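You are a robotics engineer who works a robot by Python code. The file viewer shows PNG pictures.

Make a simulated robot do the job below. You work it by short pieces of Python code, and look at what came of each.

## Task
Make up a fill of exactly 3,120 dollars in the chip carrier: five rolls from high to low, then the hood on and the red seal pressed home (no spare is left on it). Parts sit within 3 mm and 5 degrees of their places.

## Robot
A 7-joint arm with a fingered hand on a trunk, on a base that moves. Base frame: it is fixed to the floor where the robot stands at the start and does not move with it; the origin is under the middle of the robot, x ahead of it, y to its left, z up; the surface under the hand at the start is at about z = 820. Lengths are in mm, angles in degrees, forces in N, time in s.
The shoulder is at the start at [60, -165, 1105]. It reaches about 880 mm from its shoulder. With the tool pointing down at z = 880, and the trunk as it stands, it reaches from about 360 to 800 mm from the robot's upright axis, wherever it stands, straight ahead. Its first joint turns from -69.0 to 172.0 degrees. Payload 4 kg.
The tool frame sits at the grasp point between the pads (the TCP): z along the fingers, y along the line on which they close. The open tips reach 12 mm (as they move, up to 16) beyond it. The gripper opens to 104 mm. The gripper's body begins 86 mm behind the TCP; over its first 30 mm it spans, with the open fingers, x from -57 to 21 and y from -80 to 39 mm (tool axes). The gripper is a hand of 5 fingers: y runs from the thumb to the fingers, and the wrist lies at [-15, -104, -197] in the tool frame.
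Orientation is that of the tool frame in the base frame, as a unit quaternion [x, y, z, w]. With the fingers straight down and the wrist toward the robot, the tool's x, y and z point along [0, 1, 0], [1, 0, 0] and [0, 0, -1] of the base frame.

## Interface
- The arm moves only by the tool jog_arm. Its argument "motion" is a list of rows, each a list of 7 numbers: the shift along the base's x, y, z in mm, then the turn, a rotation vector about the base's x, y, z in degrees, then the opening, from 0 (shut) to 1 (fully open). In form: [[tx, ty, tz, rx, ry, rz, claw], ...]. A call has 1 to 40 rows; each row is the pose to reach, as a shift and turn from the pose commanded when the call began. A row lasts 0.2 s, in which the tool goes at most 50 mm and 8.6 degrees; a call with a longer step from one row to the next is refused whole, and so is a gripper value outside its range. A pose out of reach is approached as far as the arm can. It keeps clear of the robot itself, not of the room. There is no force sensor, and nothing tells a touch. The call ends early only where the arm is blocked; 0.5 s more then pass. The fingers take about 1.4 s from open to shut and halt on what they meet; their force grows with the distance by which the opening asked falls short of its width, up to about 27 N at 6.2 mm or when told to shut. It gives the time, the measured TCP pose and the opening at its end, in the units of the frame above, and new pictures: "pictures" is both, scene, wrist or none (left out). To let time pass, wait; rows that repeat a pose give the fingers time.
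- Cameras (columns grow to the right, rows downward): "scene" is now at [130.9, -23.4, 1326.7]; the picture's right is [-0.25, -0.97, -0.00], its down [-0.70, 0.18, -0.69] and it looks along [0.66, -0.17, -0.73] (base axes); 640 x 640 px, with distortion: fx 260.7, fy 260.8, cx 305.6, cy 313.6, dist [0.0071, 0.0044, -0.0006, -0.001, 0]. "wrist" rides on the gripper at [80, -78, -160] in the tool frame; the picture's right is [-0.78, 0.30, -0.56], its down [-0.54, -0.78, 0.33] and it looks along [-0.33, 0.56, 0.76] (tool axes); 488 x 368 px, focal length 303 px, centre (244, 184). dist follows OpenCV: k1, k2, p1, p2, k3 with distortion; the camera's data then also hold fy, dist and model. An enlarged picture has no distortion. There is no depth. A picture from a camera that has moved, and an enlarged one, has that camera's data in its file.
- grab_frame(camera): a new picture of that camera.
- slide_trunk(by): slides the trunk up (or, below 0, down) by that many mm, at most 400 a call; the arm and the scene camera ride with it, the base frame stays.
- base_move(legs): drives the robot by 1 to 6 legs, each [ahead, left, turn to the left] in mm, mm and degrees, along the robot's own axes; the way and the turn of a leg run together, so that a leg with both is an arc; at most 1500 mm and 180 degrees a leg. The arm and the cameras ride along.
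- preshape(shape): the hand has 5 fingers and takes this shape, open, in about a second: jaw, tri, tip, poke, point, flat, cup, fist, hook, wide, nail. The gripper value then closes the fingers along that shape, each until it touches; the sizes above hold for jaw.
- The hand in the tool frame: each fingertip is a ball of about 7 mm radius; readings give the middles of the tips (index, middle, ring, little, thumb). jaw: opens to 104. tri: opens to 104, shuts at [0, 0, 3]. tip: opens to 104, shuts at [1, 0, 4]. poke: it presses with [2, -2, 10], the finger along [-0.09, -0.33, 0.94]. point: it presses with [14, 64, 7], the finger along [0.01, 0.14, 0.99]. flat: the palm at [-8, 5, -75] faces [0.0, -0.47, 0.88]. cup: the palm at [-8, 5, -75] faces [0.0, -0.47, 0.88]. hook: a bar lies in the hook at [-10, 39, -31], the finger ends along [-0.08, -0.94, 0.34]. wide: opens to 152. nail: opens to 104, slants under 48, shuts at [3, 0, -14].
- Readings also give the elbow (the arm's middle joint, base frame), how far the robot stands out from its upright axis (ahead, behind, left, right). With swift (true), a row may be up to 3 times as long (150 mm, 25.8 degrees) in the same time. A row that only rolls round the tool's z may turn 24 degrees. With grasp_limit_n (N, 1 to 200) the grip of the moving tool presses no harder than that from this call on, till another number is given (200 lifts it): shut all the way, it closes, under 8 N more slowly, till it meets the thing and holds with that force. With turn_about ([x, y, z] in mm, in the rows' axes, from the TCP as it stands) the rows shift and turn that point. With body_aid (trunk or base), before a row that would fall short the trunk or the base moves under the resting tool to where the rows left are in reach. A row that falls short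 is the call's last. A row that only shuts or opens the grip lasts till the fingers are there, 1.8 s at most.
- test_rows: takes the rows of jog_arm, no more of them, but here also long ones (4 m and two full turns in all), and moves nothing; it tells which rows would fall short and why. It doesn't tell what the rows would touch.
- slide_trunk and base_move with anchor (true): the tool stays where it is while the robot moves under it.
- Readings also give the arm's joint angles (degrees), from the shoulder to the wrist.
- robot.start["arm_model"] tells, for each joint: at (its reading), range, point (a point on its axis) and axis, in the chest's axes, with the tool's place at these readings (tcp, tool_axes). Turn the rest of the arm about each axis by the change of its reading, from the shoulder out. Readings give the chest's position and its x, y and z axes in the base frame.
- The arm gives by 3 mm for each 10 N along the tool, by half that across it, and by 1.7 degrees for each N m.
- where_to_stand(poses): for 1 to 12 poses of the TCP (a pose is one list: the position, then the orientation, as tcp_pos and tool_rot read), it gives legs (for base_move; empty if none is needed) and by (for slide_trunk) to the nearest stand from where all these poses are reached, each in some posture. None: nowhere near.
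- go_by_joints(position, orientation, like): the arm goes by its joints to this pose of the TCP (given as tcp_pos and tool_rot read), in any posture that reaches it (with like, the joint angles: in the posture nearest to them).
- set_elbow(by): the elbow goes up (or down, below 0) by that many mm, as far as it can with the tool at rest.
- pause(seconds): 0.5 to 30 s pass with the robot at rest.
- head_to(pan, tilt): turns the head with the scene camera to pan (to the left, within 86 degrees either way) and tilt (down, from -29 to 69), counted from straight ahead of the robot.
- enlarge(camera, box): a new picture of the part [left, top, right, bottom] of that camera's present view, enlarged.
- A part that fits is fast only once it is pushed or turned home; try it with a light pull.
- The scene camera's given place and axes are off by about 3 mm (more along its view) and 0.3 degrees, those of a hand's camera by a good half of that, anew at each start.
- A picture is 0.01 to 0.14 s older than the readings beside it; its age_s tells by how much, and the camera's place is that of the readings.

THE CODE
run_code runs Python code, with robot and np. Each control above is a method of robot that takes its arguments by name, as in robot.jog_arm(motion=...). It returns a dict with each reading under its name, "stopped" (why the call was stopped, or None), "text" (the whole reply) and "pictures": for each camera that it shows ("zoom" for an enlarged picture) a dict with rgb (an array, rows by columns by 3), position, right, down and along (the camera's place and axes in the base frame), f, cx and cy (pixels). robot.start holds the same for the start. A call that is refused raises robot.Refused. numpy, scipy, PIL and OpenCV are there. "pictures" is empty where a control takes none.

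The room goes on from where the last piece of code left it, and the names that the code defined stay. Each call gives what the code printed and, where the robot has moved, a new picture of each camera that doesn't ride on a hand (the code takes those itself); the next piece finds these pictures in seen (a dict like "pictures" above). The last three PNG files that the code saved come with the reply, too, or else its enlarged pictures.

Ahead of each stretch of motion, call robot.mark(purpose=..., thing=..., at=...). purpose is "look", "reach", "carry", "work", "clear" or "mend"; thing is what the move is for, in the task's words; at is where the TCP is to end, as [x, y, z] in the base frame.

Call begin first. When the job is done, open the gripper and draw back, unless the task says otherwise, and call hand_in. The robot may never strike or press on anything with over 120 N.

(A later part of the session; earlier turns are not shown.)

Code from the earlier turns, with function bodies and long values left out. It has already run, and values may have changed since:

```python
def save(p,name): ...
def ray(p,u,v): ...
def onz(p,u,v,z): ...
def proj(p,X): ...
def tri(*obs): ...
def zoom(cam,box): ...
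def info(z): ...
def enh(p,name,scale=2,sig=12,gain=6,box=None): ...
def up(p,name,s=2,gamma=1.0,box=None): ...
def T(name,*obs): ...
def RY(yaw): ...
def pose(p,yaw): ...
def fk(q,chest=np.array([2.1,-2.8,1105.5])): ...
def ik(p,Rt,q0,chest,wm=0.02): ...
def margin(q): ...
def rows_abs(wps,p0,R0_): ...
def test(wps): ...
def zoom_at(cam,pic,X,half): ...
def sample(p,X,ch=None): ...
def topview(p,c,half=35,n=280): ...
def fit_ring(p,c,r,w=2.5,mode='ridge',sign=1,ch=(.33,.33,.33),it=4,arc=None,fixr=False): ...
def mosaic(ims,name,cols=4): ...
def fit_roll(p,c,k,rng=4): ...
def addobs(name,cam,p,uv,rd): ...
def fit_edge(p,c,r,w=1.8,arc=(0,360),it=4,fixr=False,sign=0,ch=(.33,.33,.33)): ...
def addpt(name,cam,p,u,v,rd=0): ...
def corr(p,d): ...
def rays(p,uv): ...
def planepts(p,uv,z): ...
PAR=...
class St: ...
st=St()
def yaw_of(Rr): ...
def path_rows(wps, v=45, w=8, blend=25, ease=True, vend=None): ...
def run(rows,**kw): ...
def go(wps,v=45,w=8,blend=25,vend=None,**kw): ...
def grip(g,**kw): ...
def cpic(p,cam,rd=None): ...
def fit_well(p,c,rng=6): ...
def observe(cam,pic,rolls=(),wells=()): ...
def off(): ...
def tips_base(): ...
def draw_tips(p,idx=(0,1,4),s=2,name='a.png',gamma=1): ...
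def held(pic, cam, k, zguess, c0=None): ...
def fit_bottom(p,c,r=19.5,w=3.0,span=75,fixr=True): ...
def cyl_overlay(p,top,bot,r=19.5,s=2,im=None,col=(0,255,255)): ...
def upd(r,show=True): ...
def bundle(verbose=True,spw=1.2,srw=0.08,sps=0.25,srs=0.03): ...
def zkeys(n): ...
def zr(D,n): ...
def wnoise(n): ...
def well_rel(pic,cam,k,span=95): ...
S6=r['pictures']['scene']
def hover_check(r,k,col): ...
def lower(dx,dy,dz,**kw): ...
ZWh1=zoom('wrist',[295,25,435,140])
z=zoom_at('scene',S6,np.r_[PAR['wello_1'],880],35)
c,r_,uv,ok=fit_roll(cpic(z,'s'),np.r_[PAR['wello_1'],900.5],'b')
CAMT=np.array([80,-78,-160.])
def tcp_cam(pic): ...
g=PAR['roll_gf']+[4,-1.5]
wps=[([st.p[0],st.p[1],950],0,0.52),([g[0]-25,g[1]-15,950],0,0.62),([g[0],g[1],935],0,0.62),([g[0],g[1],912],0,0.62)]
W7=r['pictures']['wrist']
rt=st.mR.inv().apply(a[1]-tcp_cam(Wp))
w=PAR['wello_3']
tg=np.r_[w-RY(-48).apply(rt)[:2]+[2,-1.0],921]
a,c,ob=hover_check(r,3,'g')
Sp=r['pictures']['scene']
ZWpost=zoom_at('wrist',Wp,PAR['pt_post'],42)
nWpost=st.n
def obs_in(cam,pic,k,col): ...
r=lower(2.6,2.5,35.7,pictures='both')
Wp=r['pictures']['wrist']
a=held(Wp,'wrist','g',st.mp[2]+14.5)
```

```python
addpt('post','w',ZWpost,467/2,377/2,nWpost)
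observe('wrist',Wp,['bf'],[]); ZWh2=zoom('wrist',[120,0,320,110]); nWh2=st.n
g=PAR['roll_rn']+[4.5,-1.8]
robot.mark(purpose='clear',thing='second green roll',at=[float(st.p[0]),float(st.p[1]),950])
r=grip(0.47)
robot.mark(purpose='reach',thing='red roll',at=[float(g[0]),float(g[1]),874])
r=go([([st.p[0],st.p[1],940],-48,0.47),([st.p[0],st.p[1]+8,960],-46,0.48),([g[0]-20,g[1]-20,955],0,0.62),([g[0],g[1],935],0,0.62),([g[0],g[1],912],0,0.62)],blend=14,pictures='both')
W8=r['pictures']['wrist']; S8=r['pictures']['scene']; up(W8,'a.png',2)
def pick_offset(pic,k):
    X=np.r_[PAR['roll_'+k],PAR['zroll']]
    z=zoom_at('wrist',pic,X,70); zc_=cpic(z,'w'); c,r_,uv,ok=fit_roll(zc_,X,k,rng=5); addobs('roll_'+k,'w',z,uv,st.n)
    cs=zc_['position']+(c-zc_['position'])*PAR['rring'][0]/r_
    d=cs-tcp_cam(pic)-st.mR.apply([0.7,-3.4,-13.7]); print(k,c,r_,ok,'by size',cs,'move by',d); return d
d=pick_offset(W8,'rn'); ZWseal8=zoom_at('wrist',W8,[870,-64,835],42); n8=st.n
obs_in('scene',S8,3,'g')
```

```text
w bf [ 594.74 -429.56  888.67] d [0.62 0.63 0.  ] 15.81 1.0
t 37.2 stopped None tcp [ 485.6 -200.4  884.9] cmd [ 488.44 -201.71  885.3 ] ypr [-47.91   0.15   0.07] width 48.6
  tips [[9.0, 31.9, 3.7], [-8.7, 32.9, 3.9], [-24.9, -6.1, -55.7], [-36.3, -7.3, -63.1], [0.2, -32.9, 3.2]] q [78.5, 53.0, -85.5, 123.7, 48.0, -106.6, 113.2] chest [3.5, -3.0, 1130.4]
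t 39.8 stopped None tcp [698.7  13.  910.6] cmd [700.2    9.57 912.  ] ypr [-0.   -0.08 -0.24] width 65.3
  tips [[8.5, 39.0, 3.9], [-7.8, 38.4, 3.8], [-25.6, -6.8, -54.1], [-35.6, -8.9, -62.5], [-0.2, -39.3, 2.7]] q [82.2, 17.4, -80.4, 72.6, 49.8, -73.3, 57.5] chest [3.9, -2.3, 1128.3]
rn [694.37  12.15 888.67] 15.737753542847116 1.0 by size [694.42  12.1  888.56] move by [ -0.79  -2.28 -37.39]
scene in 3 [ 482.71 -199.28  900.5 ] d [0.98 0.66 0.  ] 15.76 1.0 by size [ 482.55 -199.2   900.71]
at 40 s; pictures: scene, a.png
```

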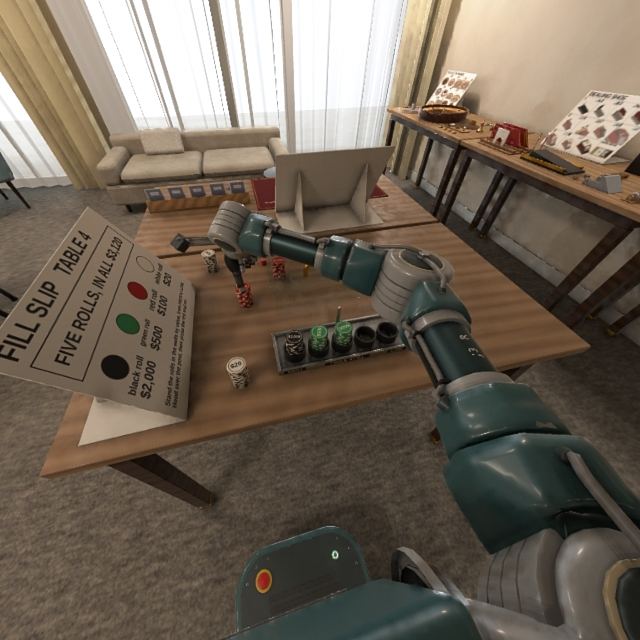

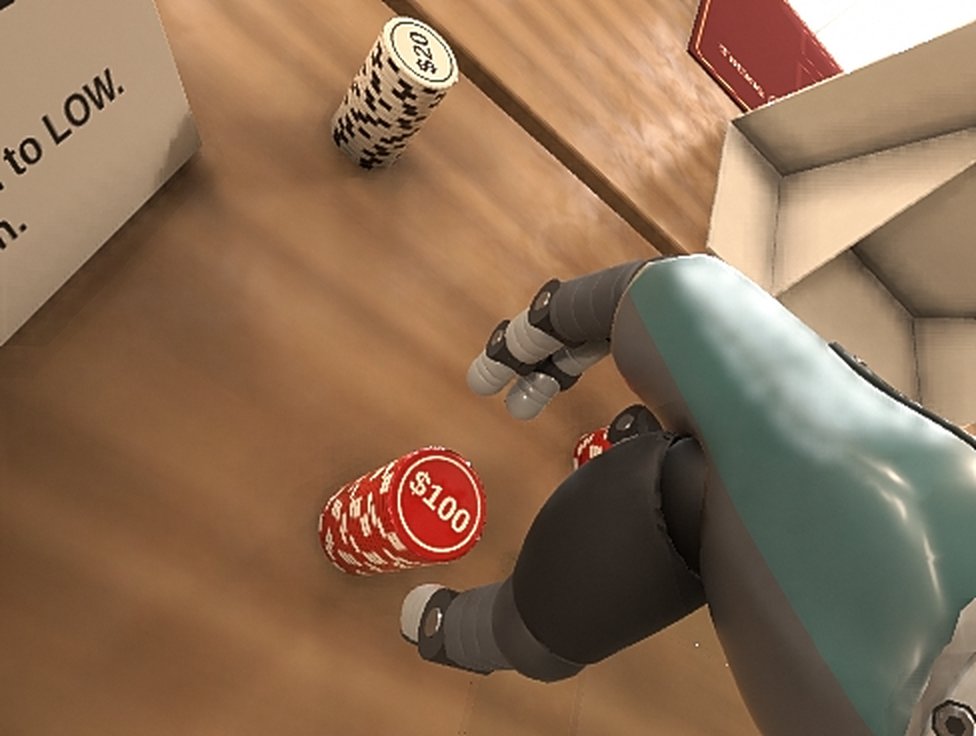

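```python
observe('wrist',W8,['wf'],[])
r=go([(st.p+d,0,0.56)],v=25)
r=grip(0.0,grasp_limit_n=15,pictures='wrist'); Wp=r['pictures']['wrist']
a=held(Wp,'wrist','r',PAR['zroll'][0]); rt=st.mR.inv().apply(a[1]-tcp_cam(Wp)); print('roll in tool',rt)
assert 26<r['width']<36
w=PAR['wello_4']; tg=np.r_[w-RY(0).apply(rt)[:2]+[2.5,0],921]
robot.mark(purpose='carry',thing='red roll',at=[float(tg[0]),float(tg[1]),886])
r=go([([st.p[0],st.p[1],945],0,0),([st.p[0]-30,st.p[1]-35,992],0,0),([tg[0]+12,tg[1]+14,992],0,0),([tg[0],tg[1],975],0,0),(tg,0,0)],blend=16,pictures='both')
a,c,ob=hover_check(r,4,'r')
```

```text
w wf [879.7  101.59 888.67] d [-2.08  0.58  0.  ] 15.69 1.0
t 41.0 stopped None tcp [697.    8.  874.1] cmd [699.41   7.29 874.61] ypr [-0.   -0.08 -0.24] width 59.0
  tips [[8.6, 35.9, 4.2], [-8.9, 36.0, 4.7], [-25.6, -6.8, -54.1], [-36.8, -7.5, -62.2], [-0.1, -37.0, 3.2]] q [78.7, 18.0, -81.3, 72.6, 46.9, -70.5, 58.6] chest [3.9, -2.3, 1128.3]
t 43.0 stopped None tcp [696.9   8.2 874.1] cmd [699.41   7.29 874.61] ypr [-0.   -0.08 -0.08] width 29.6
  tips [[8.1, 22.5, 3.8], [-8.6, 19.3, 3.1], [-24.8, -7.1, -59.8], [-36.6, -7.9, -66.7], [-0.6, -25.6, 3.9]] q [78.7, 18.0, -81.3, 72.7, 46.9, -70.5, 58.6] chest [3.9, -2.3, 1128.3]
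wrist ring at plane [693.47  11.35 888.67] 15.7 1.0 by size [693.7   11.11 888.23] tool [  3.13  -3.41 -14.58] [  2.89  -3.18 -14.14]
roll in tool [  2.92  -4.01 -13.21]
t 46.1 stopped None tcp [ 484.3 -259.7  920.1] cmd [ 487.1 -260.9  921. ] ypr [-0.   -0.08 -0.08] width 28.6
  tips [[8.2, 22.6, 3.9], [-8.5, 19.1, 3.6], [-25.6, -4.0, -66.2], [-37.4, -4.8, -70.5], [-0.6, -25.6, 3.9]] q [69.4, 77.8, -70.5, 126.2, 57.1, -67.8, 52.8] chest [2.8, -3.5, 1136.5]
wrist ring at plane [ 480.38 -254.69  934.1 ] 15.87 1.0 by size [ 479.81 -254.11  935.21] tool [  4.99  -3.9  -14.01] [  5.57  -4.47 -15.13]
wrist well 4 [ 479.94 -256.84  860.42] d [-0.65  1.13  0.  ] 0.94
wrist bottom [ 479.14 -255.81  869.21] 1.0 well - bottom [ 0.8  -1.04] well - top [ 0.13 -2.73]
scene bottom [ 479.56 -256.76  869.21] 0.9 well - bottom [ 1.02 -1.21]
at 46 s; pictures: scene, a.png, b.png
```

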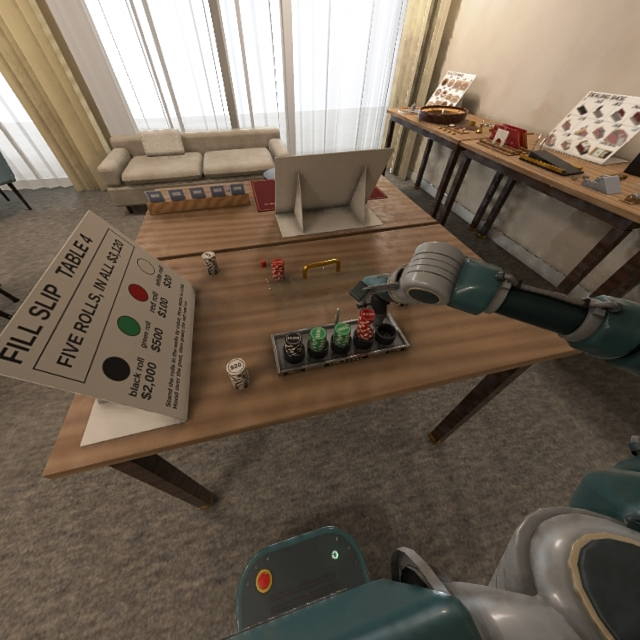

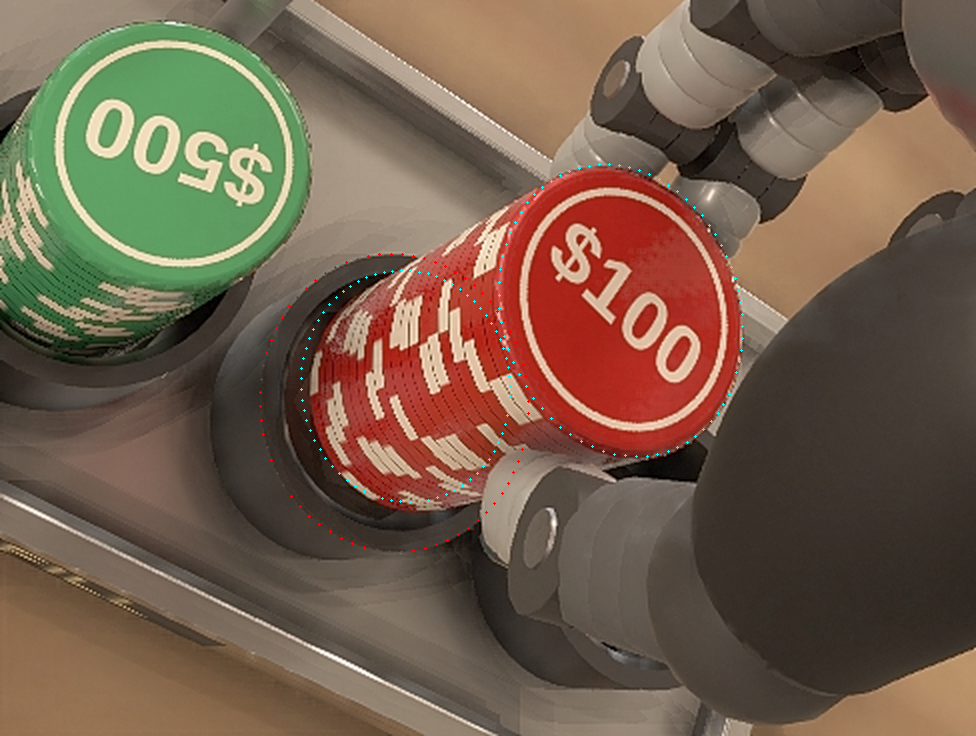

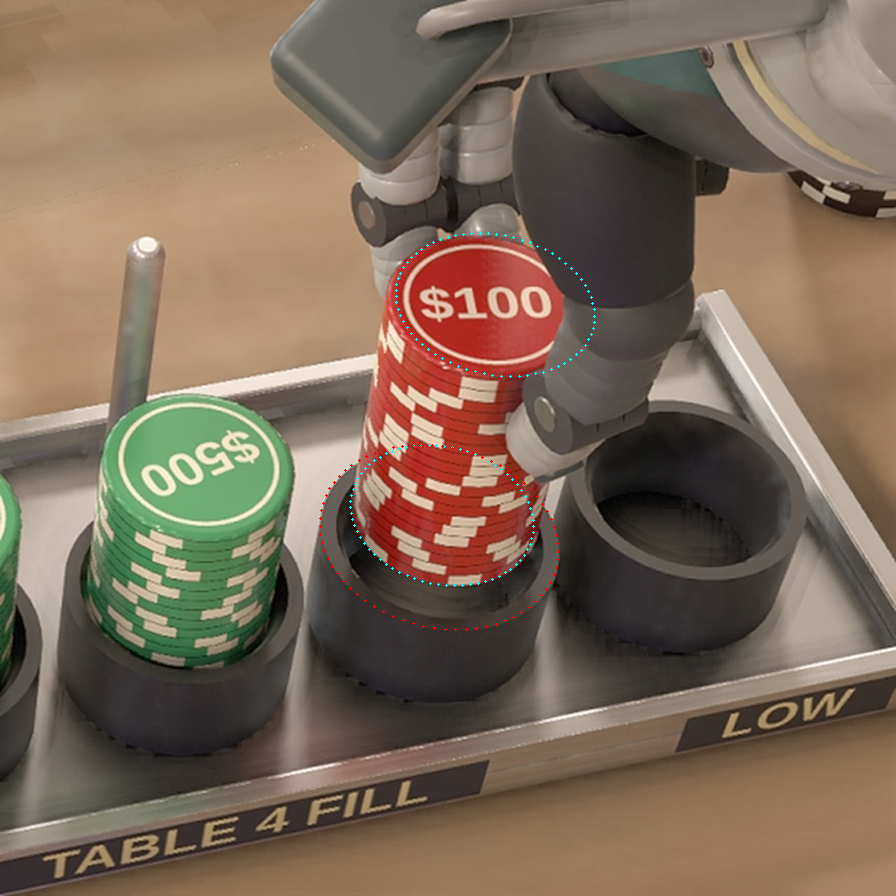

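```python
addobs('wello_4','w',ob[0],ob[1],st.n)
Wp=r['pictures']['wrist']; Sp=r['pictures']['scene']; obs_in('wrist',Wp,3,'g'); obs_in('scene',Sp,3,'g')
ZSh=zoom('scene',[255,240,395,325]); nSh=st.n; ZSh_b=zoom('scene',[295,245,349,299]); ZSseal=zoom_at('scene',Sp,[870,-64,835],27)
ZSh_L=zoom('scene',[258,262,318,322])
r=lower(0.5,-1.6,35.2,pictures='both')
Wp=r['pictures']['wrist']; a=held(Wp,'wrist','r',st.mp[2]+14.5,c0=st.mp[:2]+[-3,3]); obs_in('wrist',Wp,3,'g')
up(Wp,'a.png',2,0.8)
```

```text
wrist in 3 [ 481.69 -198.17  900.5 ] d [-0.04  1.76  0.  ] 15.77 1.0 by size [ 481.57 -198.14  900.77]
scene in 3 [ 482.46 -199.29  900.5 ] d [0.73 0.65 0.  ] 15.75 1.0 by size [ 482.35 -199.23  900.65]
t 47.5 stopped None tcp [ 483.2 -260.5  886.2] cmd [ 487.6 -262.5  885.8] ypr [-0.   -0.16 -0.16] width 28.5
  tips [[8.2, 22.6, 3.9], [-8.5, 19.1, 3.6], [-25.6, -4.0, -66.2], [-37.4, -4.8, -70.5], [-0.9, -24.5, 2.7]] q [65.2, 77.7, -72.6, 125.5, 51.9, -63.6, 54.8] chest [2.6, -3.4, 1136.6]
wrist ring at plane [ 480.77 -257.38  900.7 ] 15.81 1.0 by size [ 480.5  -257.1   901.23] tool [  3.08  -2.39 -14.52] [  3.36  -2.66 -15.05]
wrist in 3 [ 482.57 -198.63  900.5 ] d [0.84 1.3  0.  ] 15.82 1.0 by size [ 482.22 -198.55  901.17]
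at 47 s; pictures: scene, a.png
```

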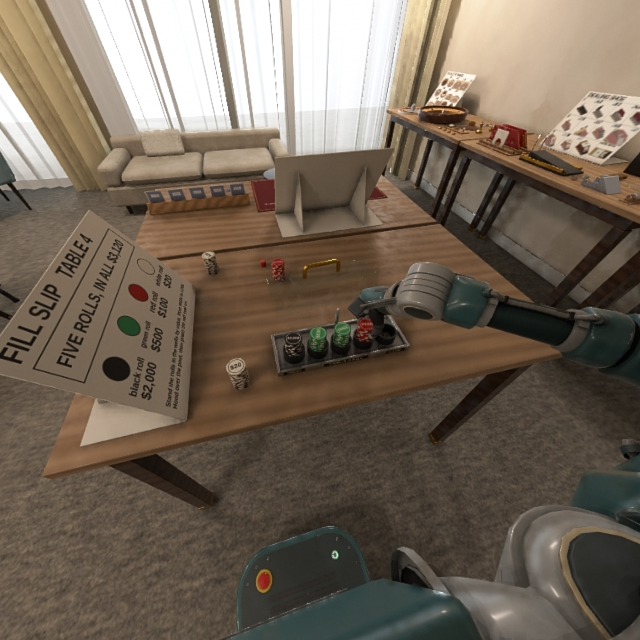

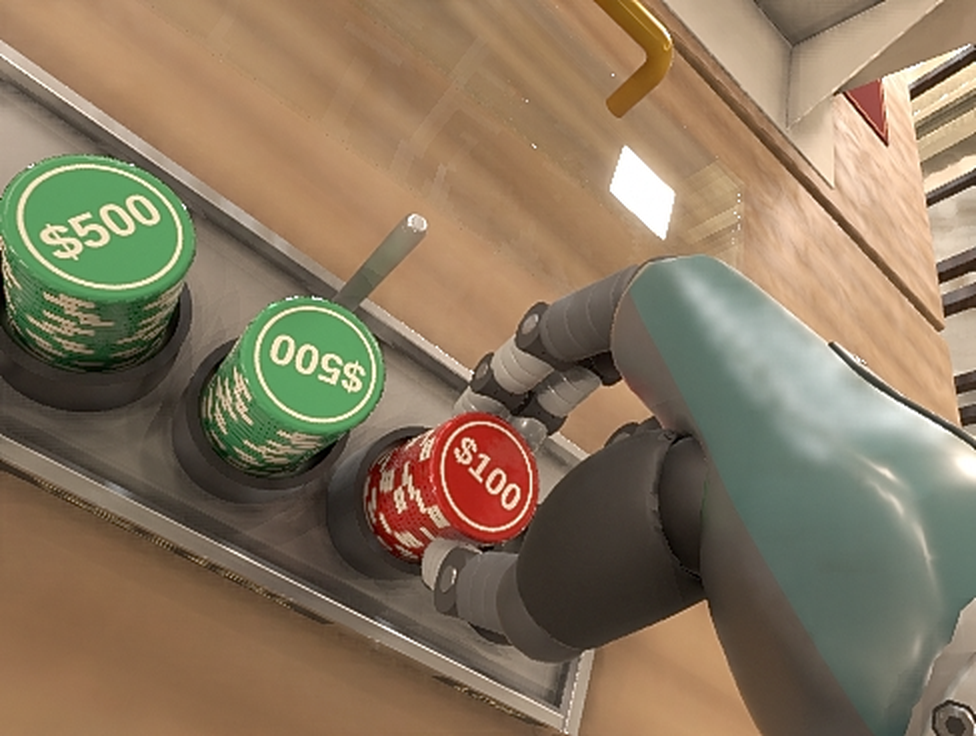

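```python
ZWpost2=zoom_at('wrist',Wp,PAR['pt_post'],42); nWpost2=st.n; ZWh3=zoom('wrist',[180,0,380,150]); obs_in('wrist',Wp,2,'g'); up(ZWpost2,'b.png',2)
g=PAR['roll_wn']+[3.6,-2.5]
robot.mark(purpose='clear',thing='red roll',at=[float(st.p[0]),float(st.p[1]),950])
r=grip(0.5)
robot.mark(purpose='reach',thing='white roll',at=[float(g[0]),float(g[1]),874])
r=go([([st.p[0],st.p[1],935],0,0.5),([st.p[0]-4,st.p[1]+15,955],0,0.52),([g[0]+2,g[1]-30,950],0,0.62),([g[0],g[1],935],0,0.62),([g[0],g[1],912],0,0.62)],blend=14,pictures='both')
W9=r['pictures']['wrist']; S9=r['pictures']['scene']; up(W9,'a.png',2)
d=pick_offset(W9,'wn'); obs_in('scene',S9,4,'r')
```

```text
wrist in 2 [ 483.67 -140.67  900.5 ] d [0.77 1.24 0.  ] 15.81 1.0 by size [ 483.37 -140.82  901.06]
t 49.2 stopped None tcp [ 485.1 -261.   885.6] cmd [ 487.6 -262.5  885.8] ypr [-0.   -0.08 -0.08] width 52.4
  tips [[9.5, 33.4, 4.3], [-9.0, 34.1, 3.7], [-24.9, -7.2, -56.2], [-37.2, -8.5, -63.0], [0.4, -33.9, 3.1]] q [65.2, 77.6, -72.6, 125.4, 51.9, -63.6, 54.8] chest [2.6, -3.4, 1136.5]
t 51.9 stopped None tcp [453.   44.1 912.5] cmd [454.97  43.04 912.  ] ypr [-0.   -0.08 -0.24] width 64.0
  tips [[9.3, 39.2, 4.0], [-8.9, 39.4, 3.6], [-24.9, -7.2, -56.2], [-36.9, -7.8, -62.4], [-0.1, -39.8, 3.6]] q [74.8, 23.6, -80.2, 123.7, 42.3, -103.4, 89.6] chest [2.5, -1.5, 1134.6]
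wn [449.63  45.91 888.67] 15.688382425593957 1.0 by size [449.92  45.61 887.98] move by [  1.01   0.43 -37.96]
scene in 4 [ 484.26 -257.48  900.5 ] d [3.67 0.5  0.  ] 16.08 0.38 by size [ 477.12 -252.69  909.78]
at 52 s; pictures: scene, b.png, a.png
```

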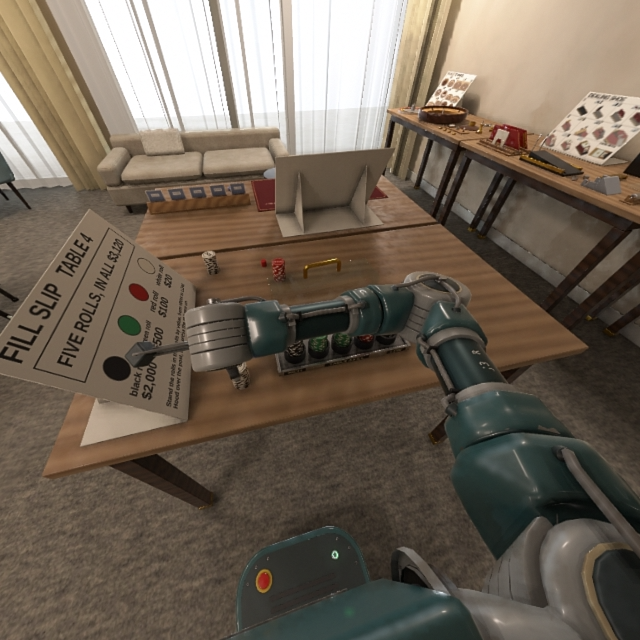

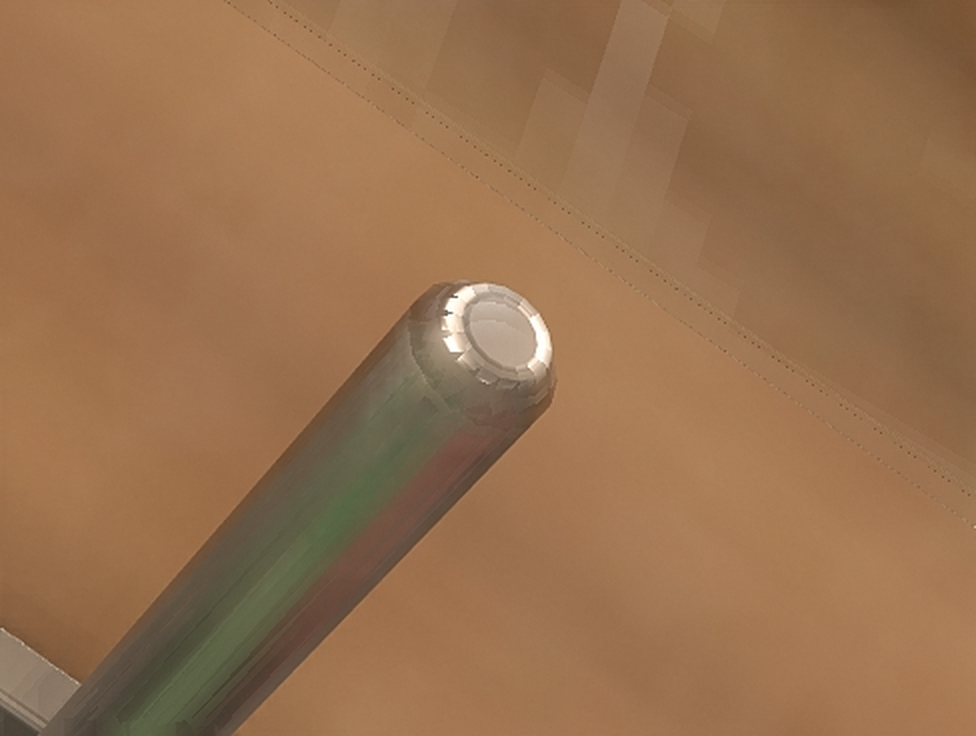

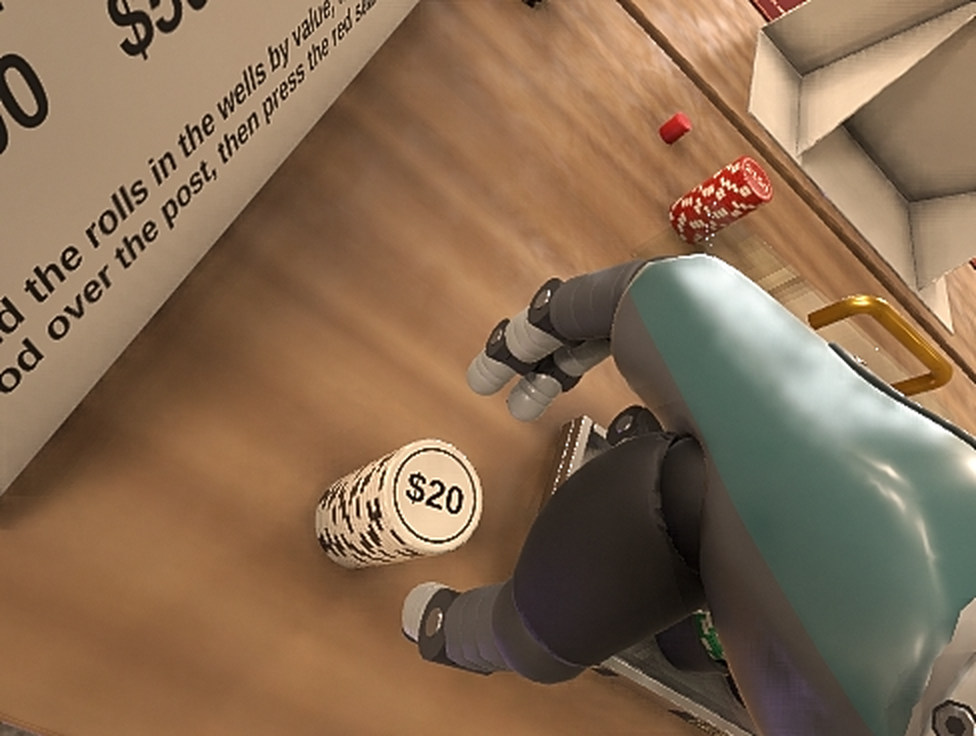

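```python
addpt('post','w',ZWpost2,501/2,334/2,nWpost2)
r=go([(st.p+d+[0,0.6,0],0,0.56)],v=25)
r=grip(0.0,grasp_limit_n=15,pictures='wrist'); Wp=r['pictures']['wrist']
a=held(Wp,'wrist','w',PAR['zroll'][0]); rt=st.mR.inv().apply(a[1]-tcp_cam(Wp)); print('roll in tool',rt)
assert 26<r['width']<36
w=PAR['wello_5']; tg=np.r_[w-RY(0).apply(rt)[:2]+[3.2,-0.8],921]
robot.mark(purpose='carry',thing='white roll',at=[float(tg[0]),float(tg[1]),886])
r=go([([st.p[0],st.p[1],940],0,0),([st.p[0]+4,st.p[1]-45,975],0,0),([tg[0]-8,tg[1]+12,975],0,0),([tg[0],tg[1],962],0,0),(tg,0,0)],blend=14,pictures='both')
a,c,ob=hover_check(r,5,'w')
```

```text
t 53.1 stopped None tcp [452.9  44.7 875.2] cmd [455.99  44.07 874.04] ypr [-0.   -0.16 -0.16] width 58.4
  tips [[9.4, 36.7, 4.1], [-8.9, 36.0, 4.3], [-24.9, -7.0, -55.6], [-36.4, -8.4, -62.5], [0.1, -37.2, 2.7]] q [72.0, 24.1, -84.4, 122.6, 37.4, -99.9, 90.8] chest [2.4, -1.5, 1134.7]
t 55.1 stopped None tcp [452.5  45.4 874.3] cmd [455.99  44.07 874.04] ypr [-0.   -0.16 -0.16] width 30.9
  tips [[8.6, 20.1, 4.6], [-10.2, 21.6, 3.5], [-25.4, -7.5, -59.4], [-36.2, -7.3, -66.6], [-0.1, -24.8, 2.6]] q [72.0, 24.1, -84.5, 122.6, 37.4, -99.8, 90.9] chest [2.6, -1.4, 1134.7]
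wrist ring at plane [449.71  45.42 888.67] 15.83 0.9 by size [449.3   45.86 889.48] tool [ -0.02  -2.75 -14.38] [  0.42  -3.16 -15.19]
roll in tool [ -0.52  -3.92 -13.34]
t 58.2 stopped None tcp [ 484.4 -314.2  921.5] cmd [ 486.62 -316.24  921.  ] ypr [-0.   -0.08 -0.08] width 30.0
  tips [[8.6, 20.1, 4.6], [-10.2, 21.6, 3.5], [-25.2, -5.0, -64.7], [-37.2, -5.2, -70.3], [-0.1, -24.8, 2.6]] q [66.3, 84.5, -68.7, 121.7, 62.0, -60.4, 43.5] chest [2.1, -4.6, 1139.6]
wrist ring at plane [ 480.57 -315.68  935.5 ] 15.57 0.91 by size [ 481.42 -316.6   933.84] tool [ -1.5   -3.81 -14.  ] [ -2.42  -2.96 -12.34]
wrist well 5 [ 479.2  -315.91  860.42] d [-0.31  0.04  0.  ] 0.94
wrist bottom [ 480.72 -315.82  867.84] 0.675 well - bottom [-1.52 -0.1 ] well - top [-2.22  0.69]
scene bottom [ 481.82 -316.25  867.84] 0.8 well - bottom [-2.31  0.29]
at 58 s; pictures: scene, a.png, b.png
```

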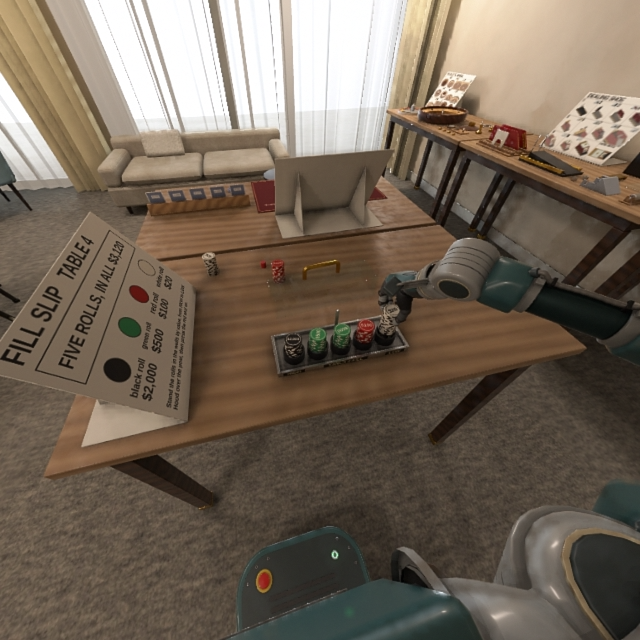

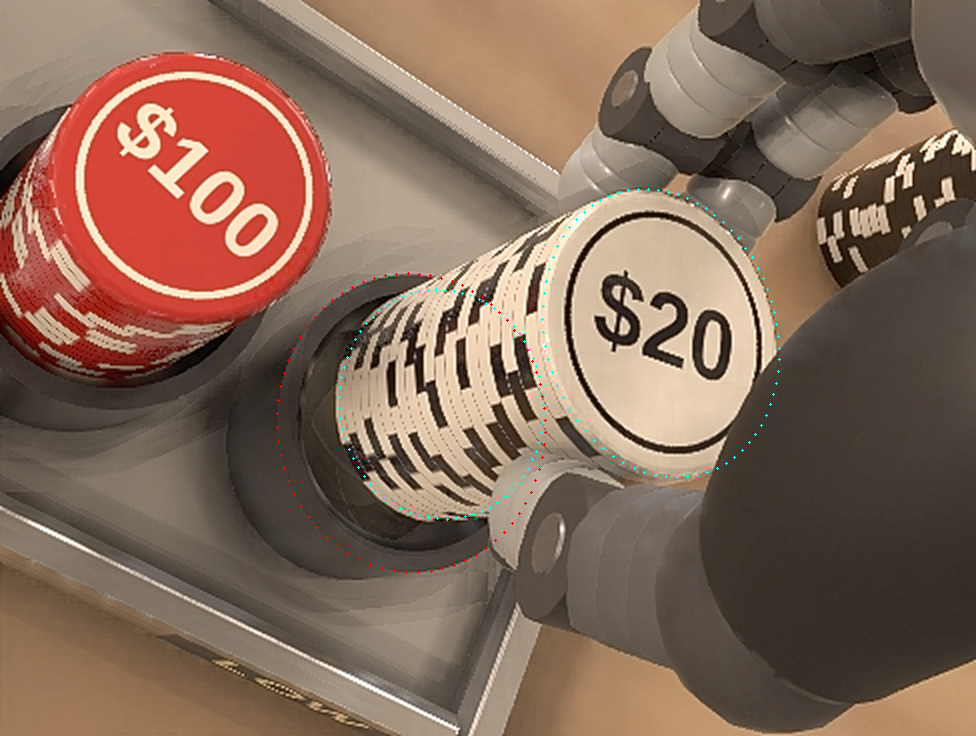

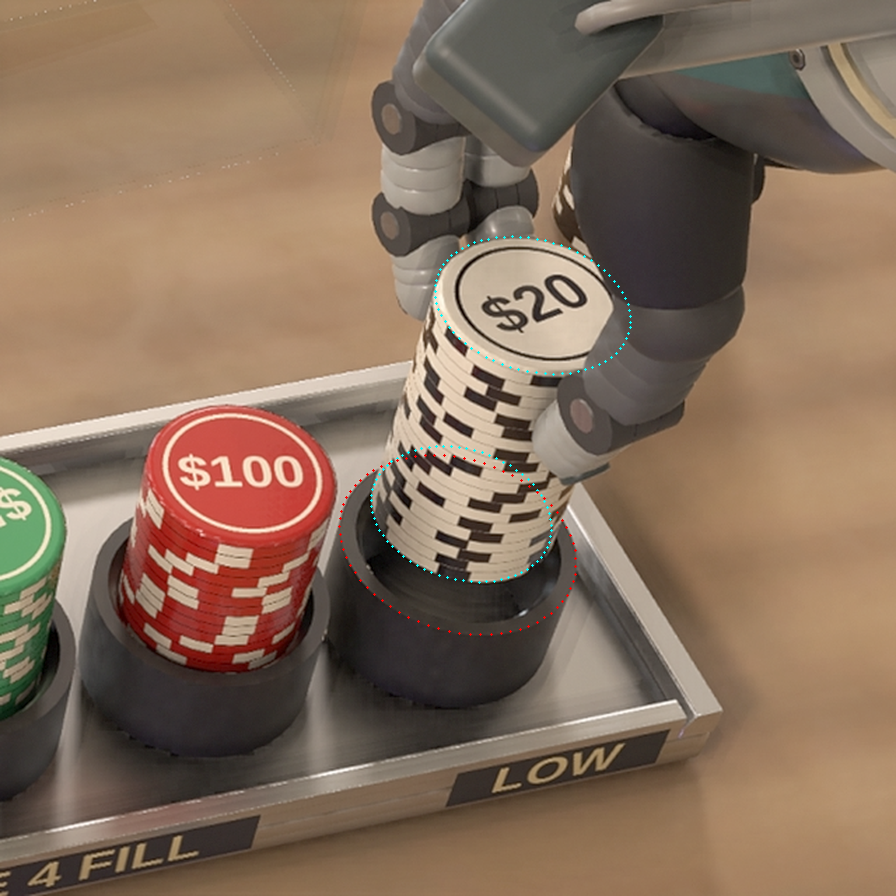

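```python
addobs('wello_5','w',ob[0],ob[1],st.n)
Wp=r['pictures']['wrist']; Sp=r['pictures']['scene']; obs_in('wrist',Wp,4,'r'); obs_in('scene',Sp,4,'r'); obs_in('scene',Sp,1,'b'); observe('scene',Sp,['rf','wf'],[])
r=lower(-1.5,-0.2,34.6,pictures='both')
Wp=r['pictures']['wrist']; Sp=r['pictures']['scene']; a=held(Wp,'wrist','w',st.mp[2]+13.5,c0=st.mp[:2]+[-3,0]); obs_in('wrist',Wp,4,'r'); obs_in('scene',Sp,1,'b'); obs_in('scene',Sp,3,'g'); observe('scene',Sp,['rf'],[])
nH=st.n
ZH=zoom('scene',[258,235,394,325]); ZH_b=zoom('scene',[295,245,349,299]); ZH_L=zoom('scene',[258,262,318,322]); ZH_R=zoom('scene',[335,245,395,305]); ZHseal=zoom_at('scene',Sp,[870,-64,835],27)
up(Wp,'a.png',2,0.8); enh(ZH,'b.png',2,box=[0,130,640,560]); up(ZH_b,'c.png',1.6)
```

```text
wrist in 4 [ 479.97 -258.03  900.5 ] d [-0.61 -0.06  0.  ] 15.69 1.0 by size [ 480.23 -258.11  899.89]
scene in 4 [ 480.53 -258.1   900.5 ] d [-0.05 -0.12  0.  ] 15.76 1.0 by size [ 480.3  -257.94  900.81]
scene in 1 [483.68 -84.1  900.5 ] d [-0.35 -0.17  0.  ] 15.76 1.0 by size [483.41 -84.06 900.86]
s rf [ 789.24 -103.02  888.67] d [0.01 0.05 0.  ] 15.75 1.0
s wf [881.81 101.07 888.67] d [0.02 0.06 0.  ] 15.74 1.0
t 59.8 stopped None tcp [ 483.4 -316.1  887.1] cmd [ 485.12 -316.44  886.4 ] ypr [-0.   -0.16 -0.16] width 30.1
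  tips [[8.6, 20.1, 4.6], [-9.0, 20.5, 3.9], [-25.2, -5.0, -64.7], [-37.2, -5.2, -70.3], [-1.3, -24.7, 3.0]] q [62.4, 84.4, -71.1, 121.4, 57.0, -55.8, 46.1] chest [2.3, -4.5, 1139.6]
wrist ring at plane [ 477.25 -316.37  900.6 ] 15.67 0.92 by size [ 477.63 -316.78  899.88] tool [ -0.31  -6.11 -13.52] [ -0.71  -5.74 -12.79]
wrist in 4 [ 478.57 -257.6   900.5 ] d [-2.02  0.37  0.  ] 15.71 1.0 by size [ 478.77 -257.66  900.12]
scene in 1 [483.61 -84.19 900.5 ] d [-0.42 -0.26  0.  ] 15.77 1.0 by size [483.19 -84.12 901.05]
scene in 3 [ 482.72 -199.37  900.5 ] d [0.98 0.56 0.  ] 15.76 1.0 by size [ 482.52 -199.27  900.76]
s rf [ 789.34 -103.11  888.67] d [ 0.11 -0.04  0.  ] 15.75 1.0
at 60 s; pictures: scene, a.png, b.png, c.png
```

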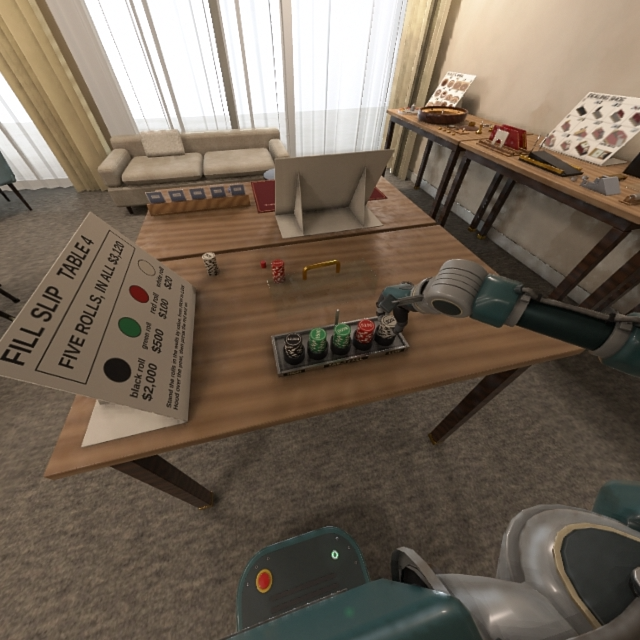

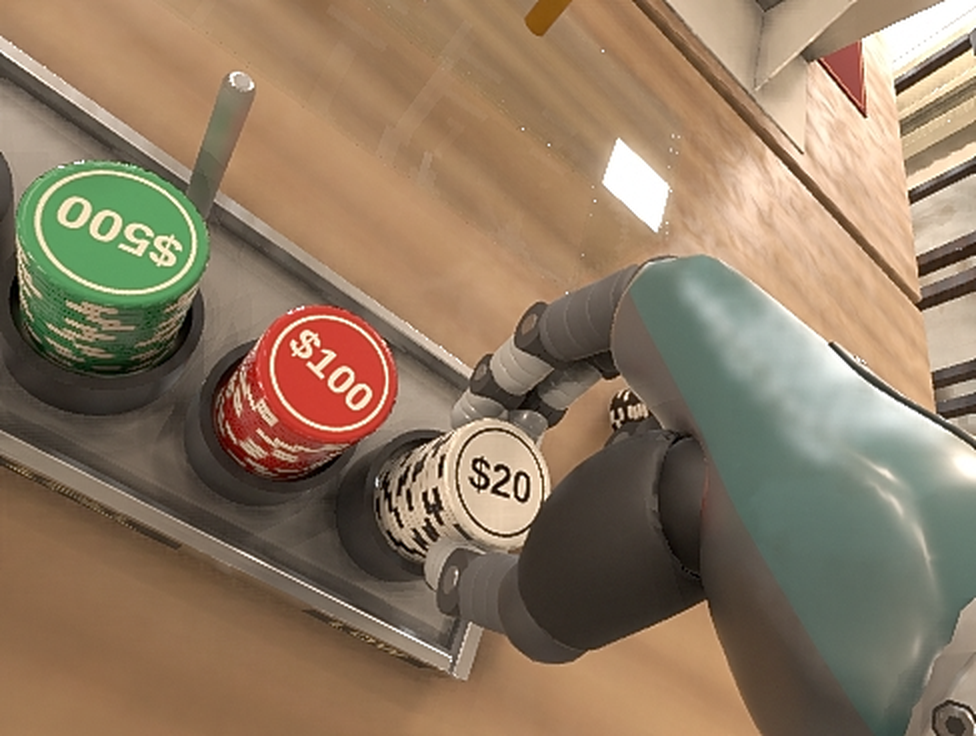

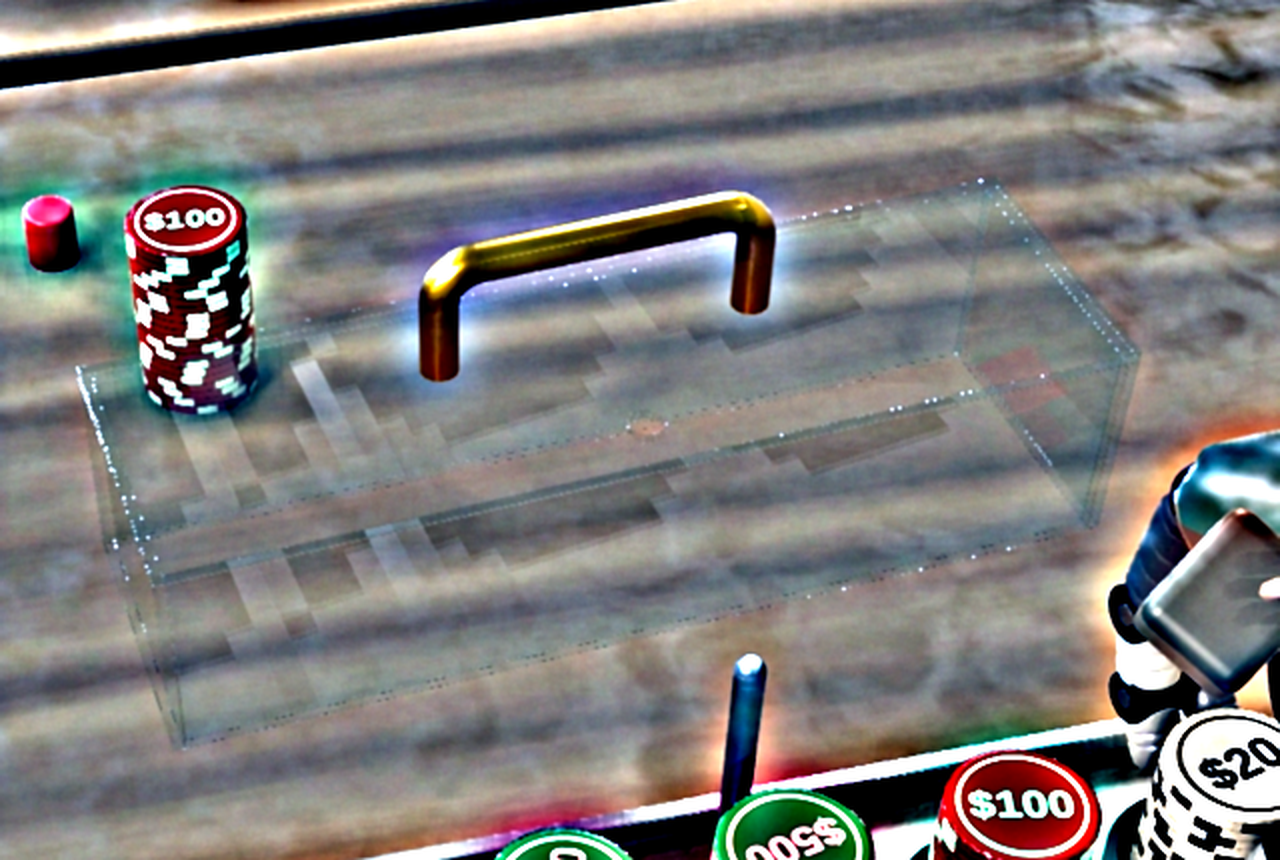

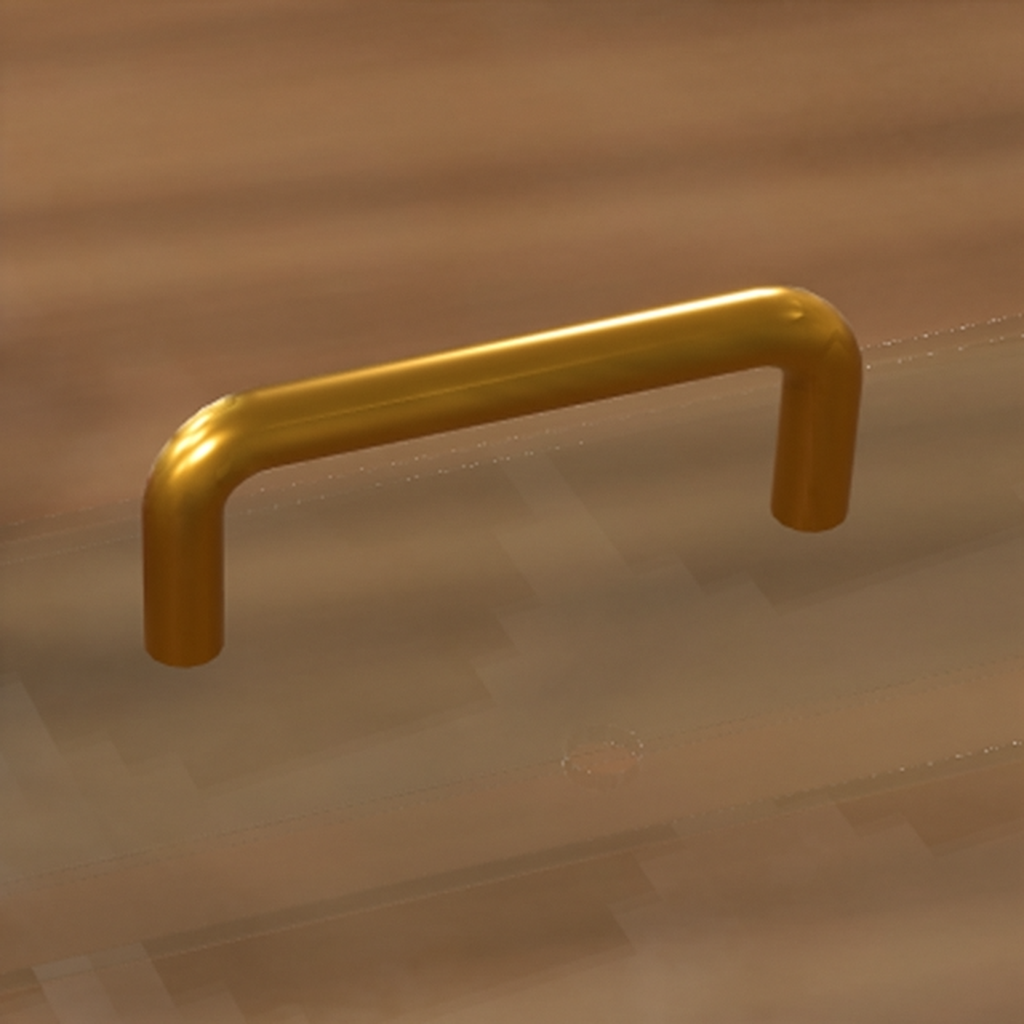

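```python
ZWpost3=zoom_at('wrist',Wp,PAR['pt_post'],42); obs_in('wrist',Wp,3,'g')
bundle(2)
up(ZWh1,'a.png',2); enh(ZWh2,'b.png',2.4); enh(ZWh3,'c.png',2.4)
```

```text
wrist in 3 [ 480.62 -199.04  900.5 ] d [-1.12  0.9   0.  ] 15.71 1.0 by size [ 480.81 -198.95  900.15]
cost 63.0 [(2.3, ['n_w0']), (2.3, ['cs', 'n_s2', 'wello_5']), (2.1, ['n_w3']), (2.1, ['cs', 'n_s0', 'wello_5'])]
cs [-0.67 -2.12  2.5  -0.16 -0.22 -0.04] +- [1.09 1.3  1.6  0.04 0.06 0.06]
cw [-0.48 -0.59  1.25 -0.15 -0.07 -0.06] +- [1.15 1.01 1.47 0.07 0.07 0.07]
zroll [888.34] +- [1.68]
rring [15.74] +- [0.03]
zwell [860.16] +- [1.68]
rwell [25.44] +- [0.04]
roll_bn [ 401.41 -417.38] +- [1.05 1.06]
roll_bf [ 595.35 -429.24] +- [1.1 1.1]
roll_gn [553.51  47.35] +- [1.02 1.01]
roll_gf [776.3   31.65] +- [1.16 1.1 ]
roll_rn [696.08  12.06] +- [1.08 1.05]
roll_rf [ 789.75 -102.12] +- [1.15 1.08]
roll_wn [451.99  45.9 ] +- [1.01 1.  ]
roll_wf [881.89 101.87] +- [1.3  1.21]
wello_1 [484.78 -83.4 ] +- [0.98 0.96]
wello_2 [ 483.72 -141.32] +- [0.98 0.96]
wello_3 [ 482.63 -199.29] +- [0.98 0.96]
wello_4 [ 481.64 -257.26] +- [0.99 0.97]
wello_5 [ 480.61 -315.22] +- [1.01 1.  ]
pt_cfl [553.4  -38.87 841.88] +- [1.23 1.02 2.07]
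pt_cnl [442.09 -36.82 842.  ] +- [1.07 1.   1.97]
pt_post [ 524.36 -199.9   922.45] +- [1.05 1.01 1.76]
pt_hole [ 649.89 -214.05  892.27] +- [1.54 1.21 2.11]
pt_hbnl [621.24 -63.71 824.23] +- [1.41 1.04 2.19]
pt_seal [870.5  -63.16 843.16] +- [3.28 1.19 2.88]
zin [900.38] +- [1.67]
in_1 [484.28 -83.55] +- [0.98 0.96]
in_2 [ 484.47 -140.89] +- [0.97 0.95]
in_3 [ 483.42 -198.58] +- [0.98 0.96]
in_4 [ 481.38 -257.3 ] +- [0.99 0.97]
n_w0 true-meas [-1.26  0.91 -0.93] true-cmd [-1.26  0.91 -0.93]
n_w2 true-meas [-1.22  0.04 -0.9 ] true-cmd [-5.62  1.44 -0.7 ]
n_w3 true-meas [-0.68 -0.49  0.15] true-cmd [-3.14  2.37 -0.25]
n_w4 true-meas [ 1.16  0.7  -0.15] true-cmd [-2.    1.66  0.05]
n_w5 true-meas [ 0.35  0.16 -0.17] true-cmd [-1.19  1.69 -2.67]
n_w8 true-meas [ 0.59  0.53 -0.12] true-cmd [-2.62  1.86  1.28]
n_w11 true-meas [ 0.42 -1.17  0.35] true-cmd [-2.38  0.84  0.65]
n_w12 true-meas [-1.13  0.41  0.32] true-cmd [-4.33  0.42  0.42]
n_w14 true-meas [0.25 0.78 0.78] true-cmd [-2.86  0.94 -0.42]
n_w17 true-meas [ 0.24 -0.99  0.53] true-cmd [-3.4   0.52  2.23]
n_w18 true-meas [-0.36  0.07 -0.72] true-cmd [-3.    1.78  0.68]
n_w20 true-meas [-0.06 -0.22  0.17] true-cmd [-1.56  3.2  -1.23]
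n_w23 true-meas [ 0.12 -0.72  0.06] true-cmd [-2.68  0.48 -0.84]
n_w24 true-meas [-0.35 -0.36 -0.66] true-cmd [-4.75  1.63 -0.26]
n_w26 true-meas [ 0.51 -0.12  0.3 ] true-cmd [-1.46  0.94  0.8 ]
n_w29 true-meas [-0.29  0.45  0.32] true-cmd [-2.51  2.48  0.82]
n_w30 true-meas [1.09 0.04 0.32] true-cmd [-0.63  0.38  1.02]
at 60 s; pictures: a.png, b.png, c.png
```

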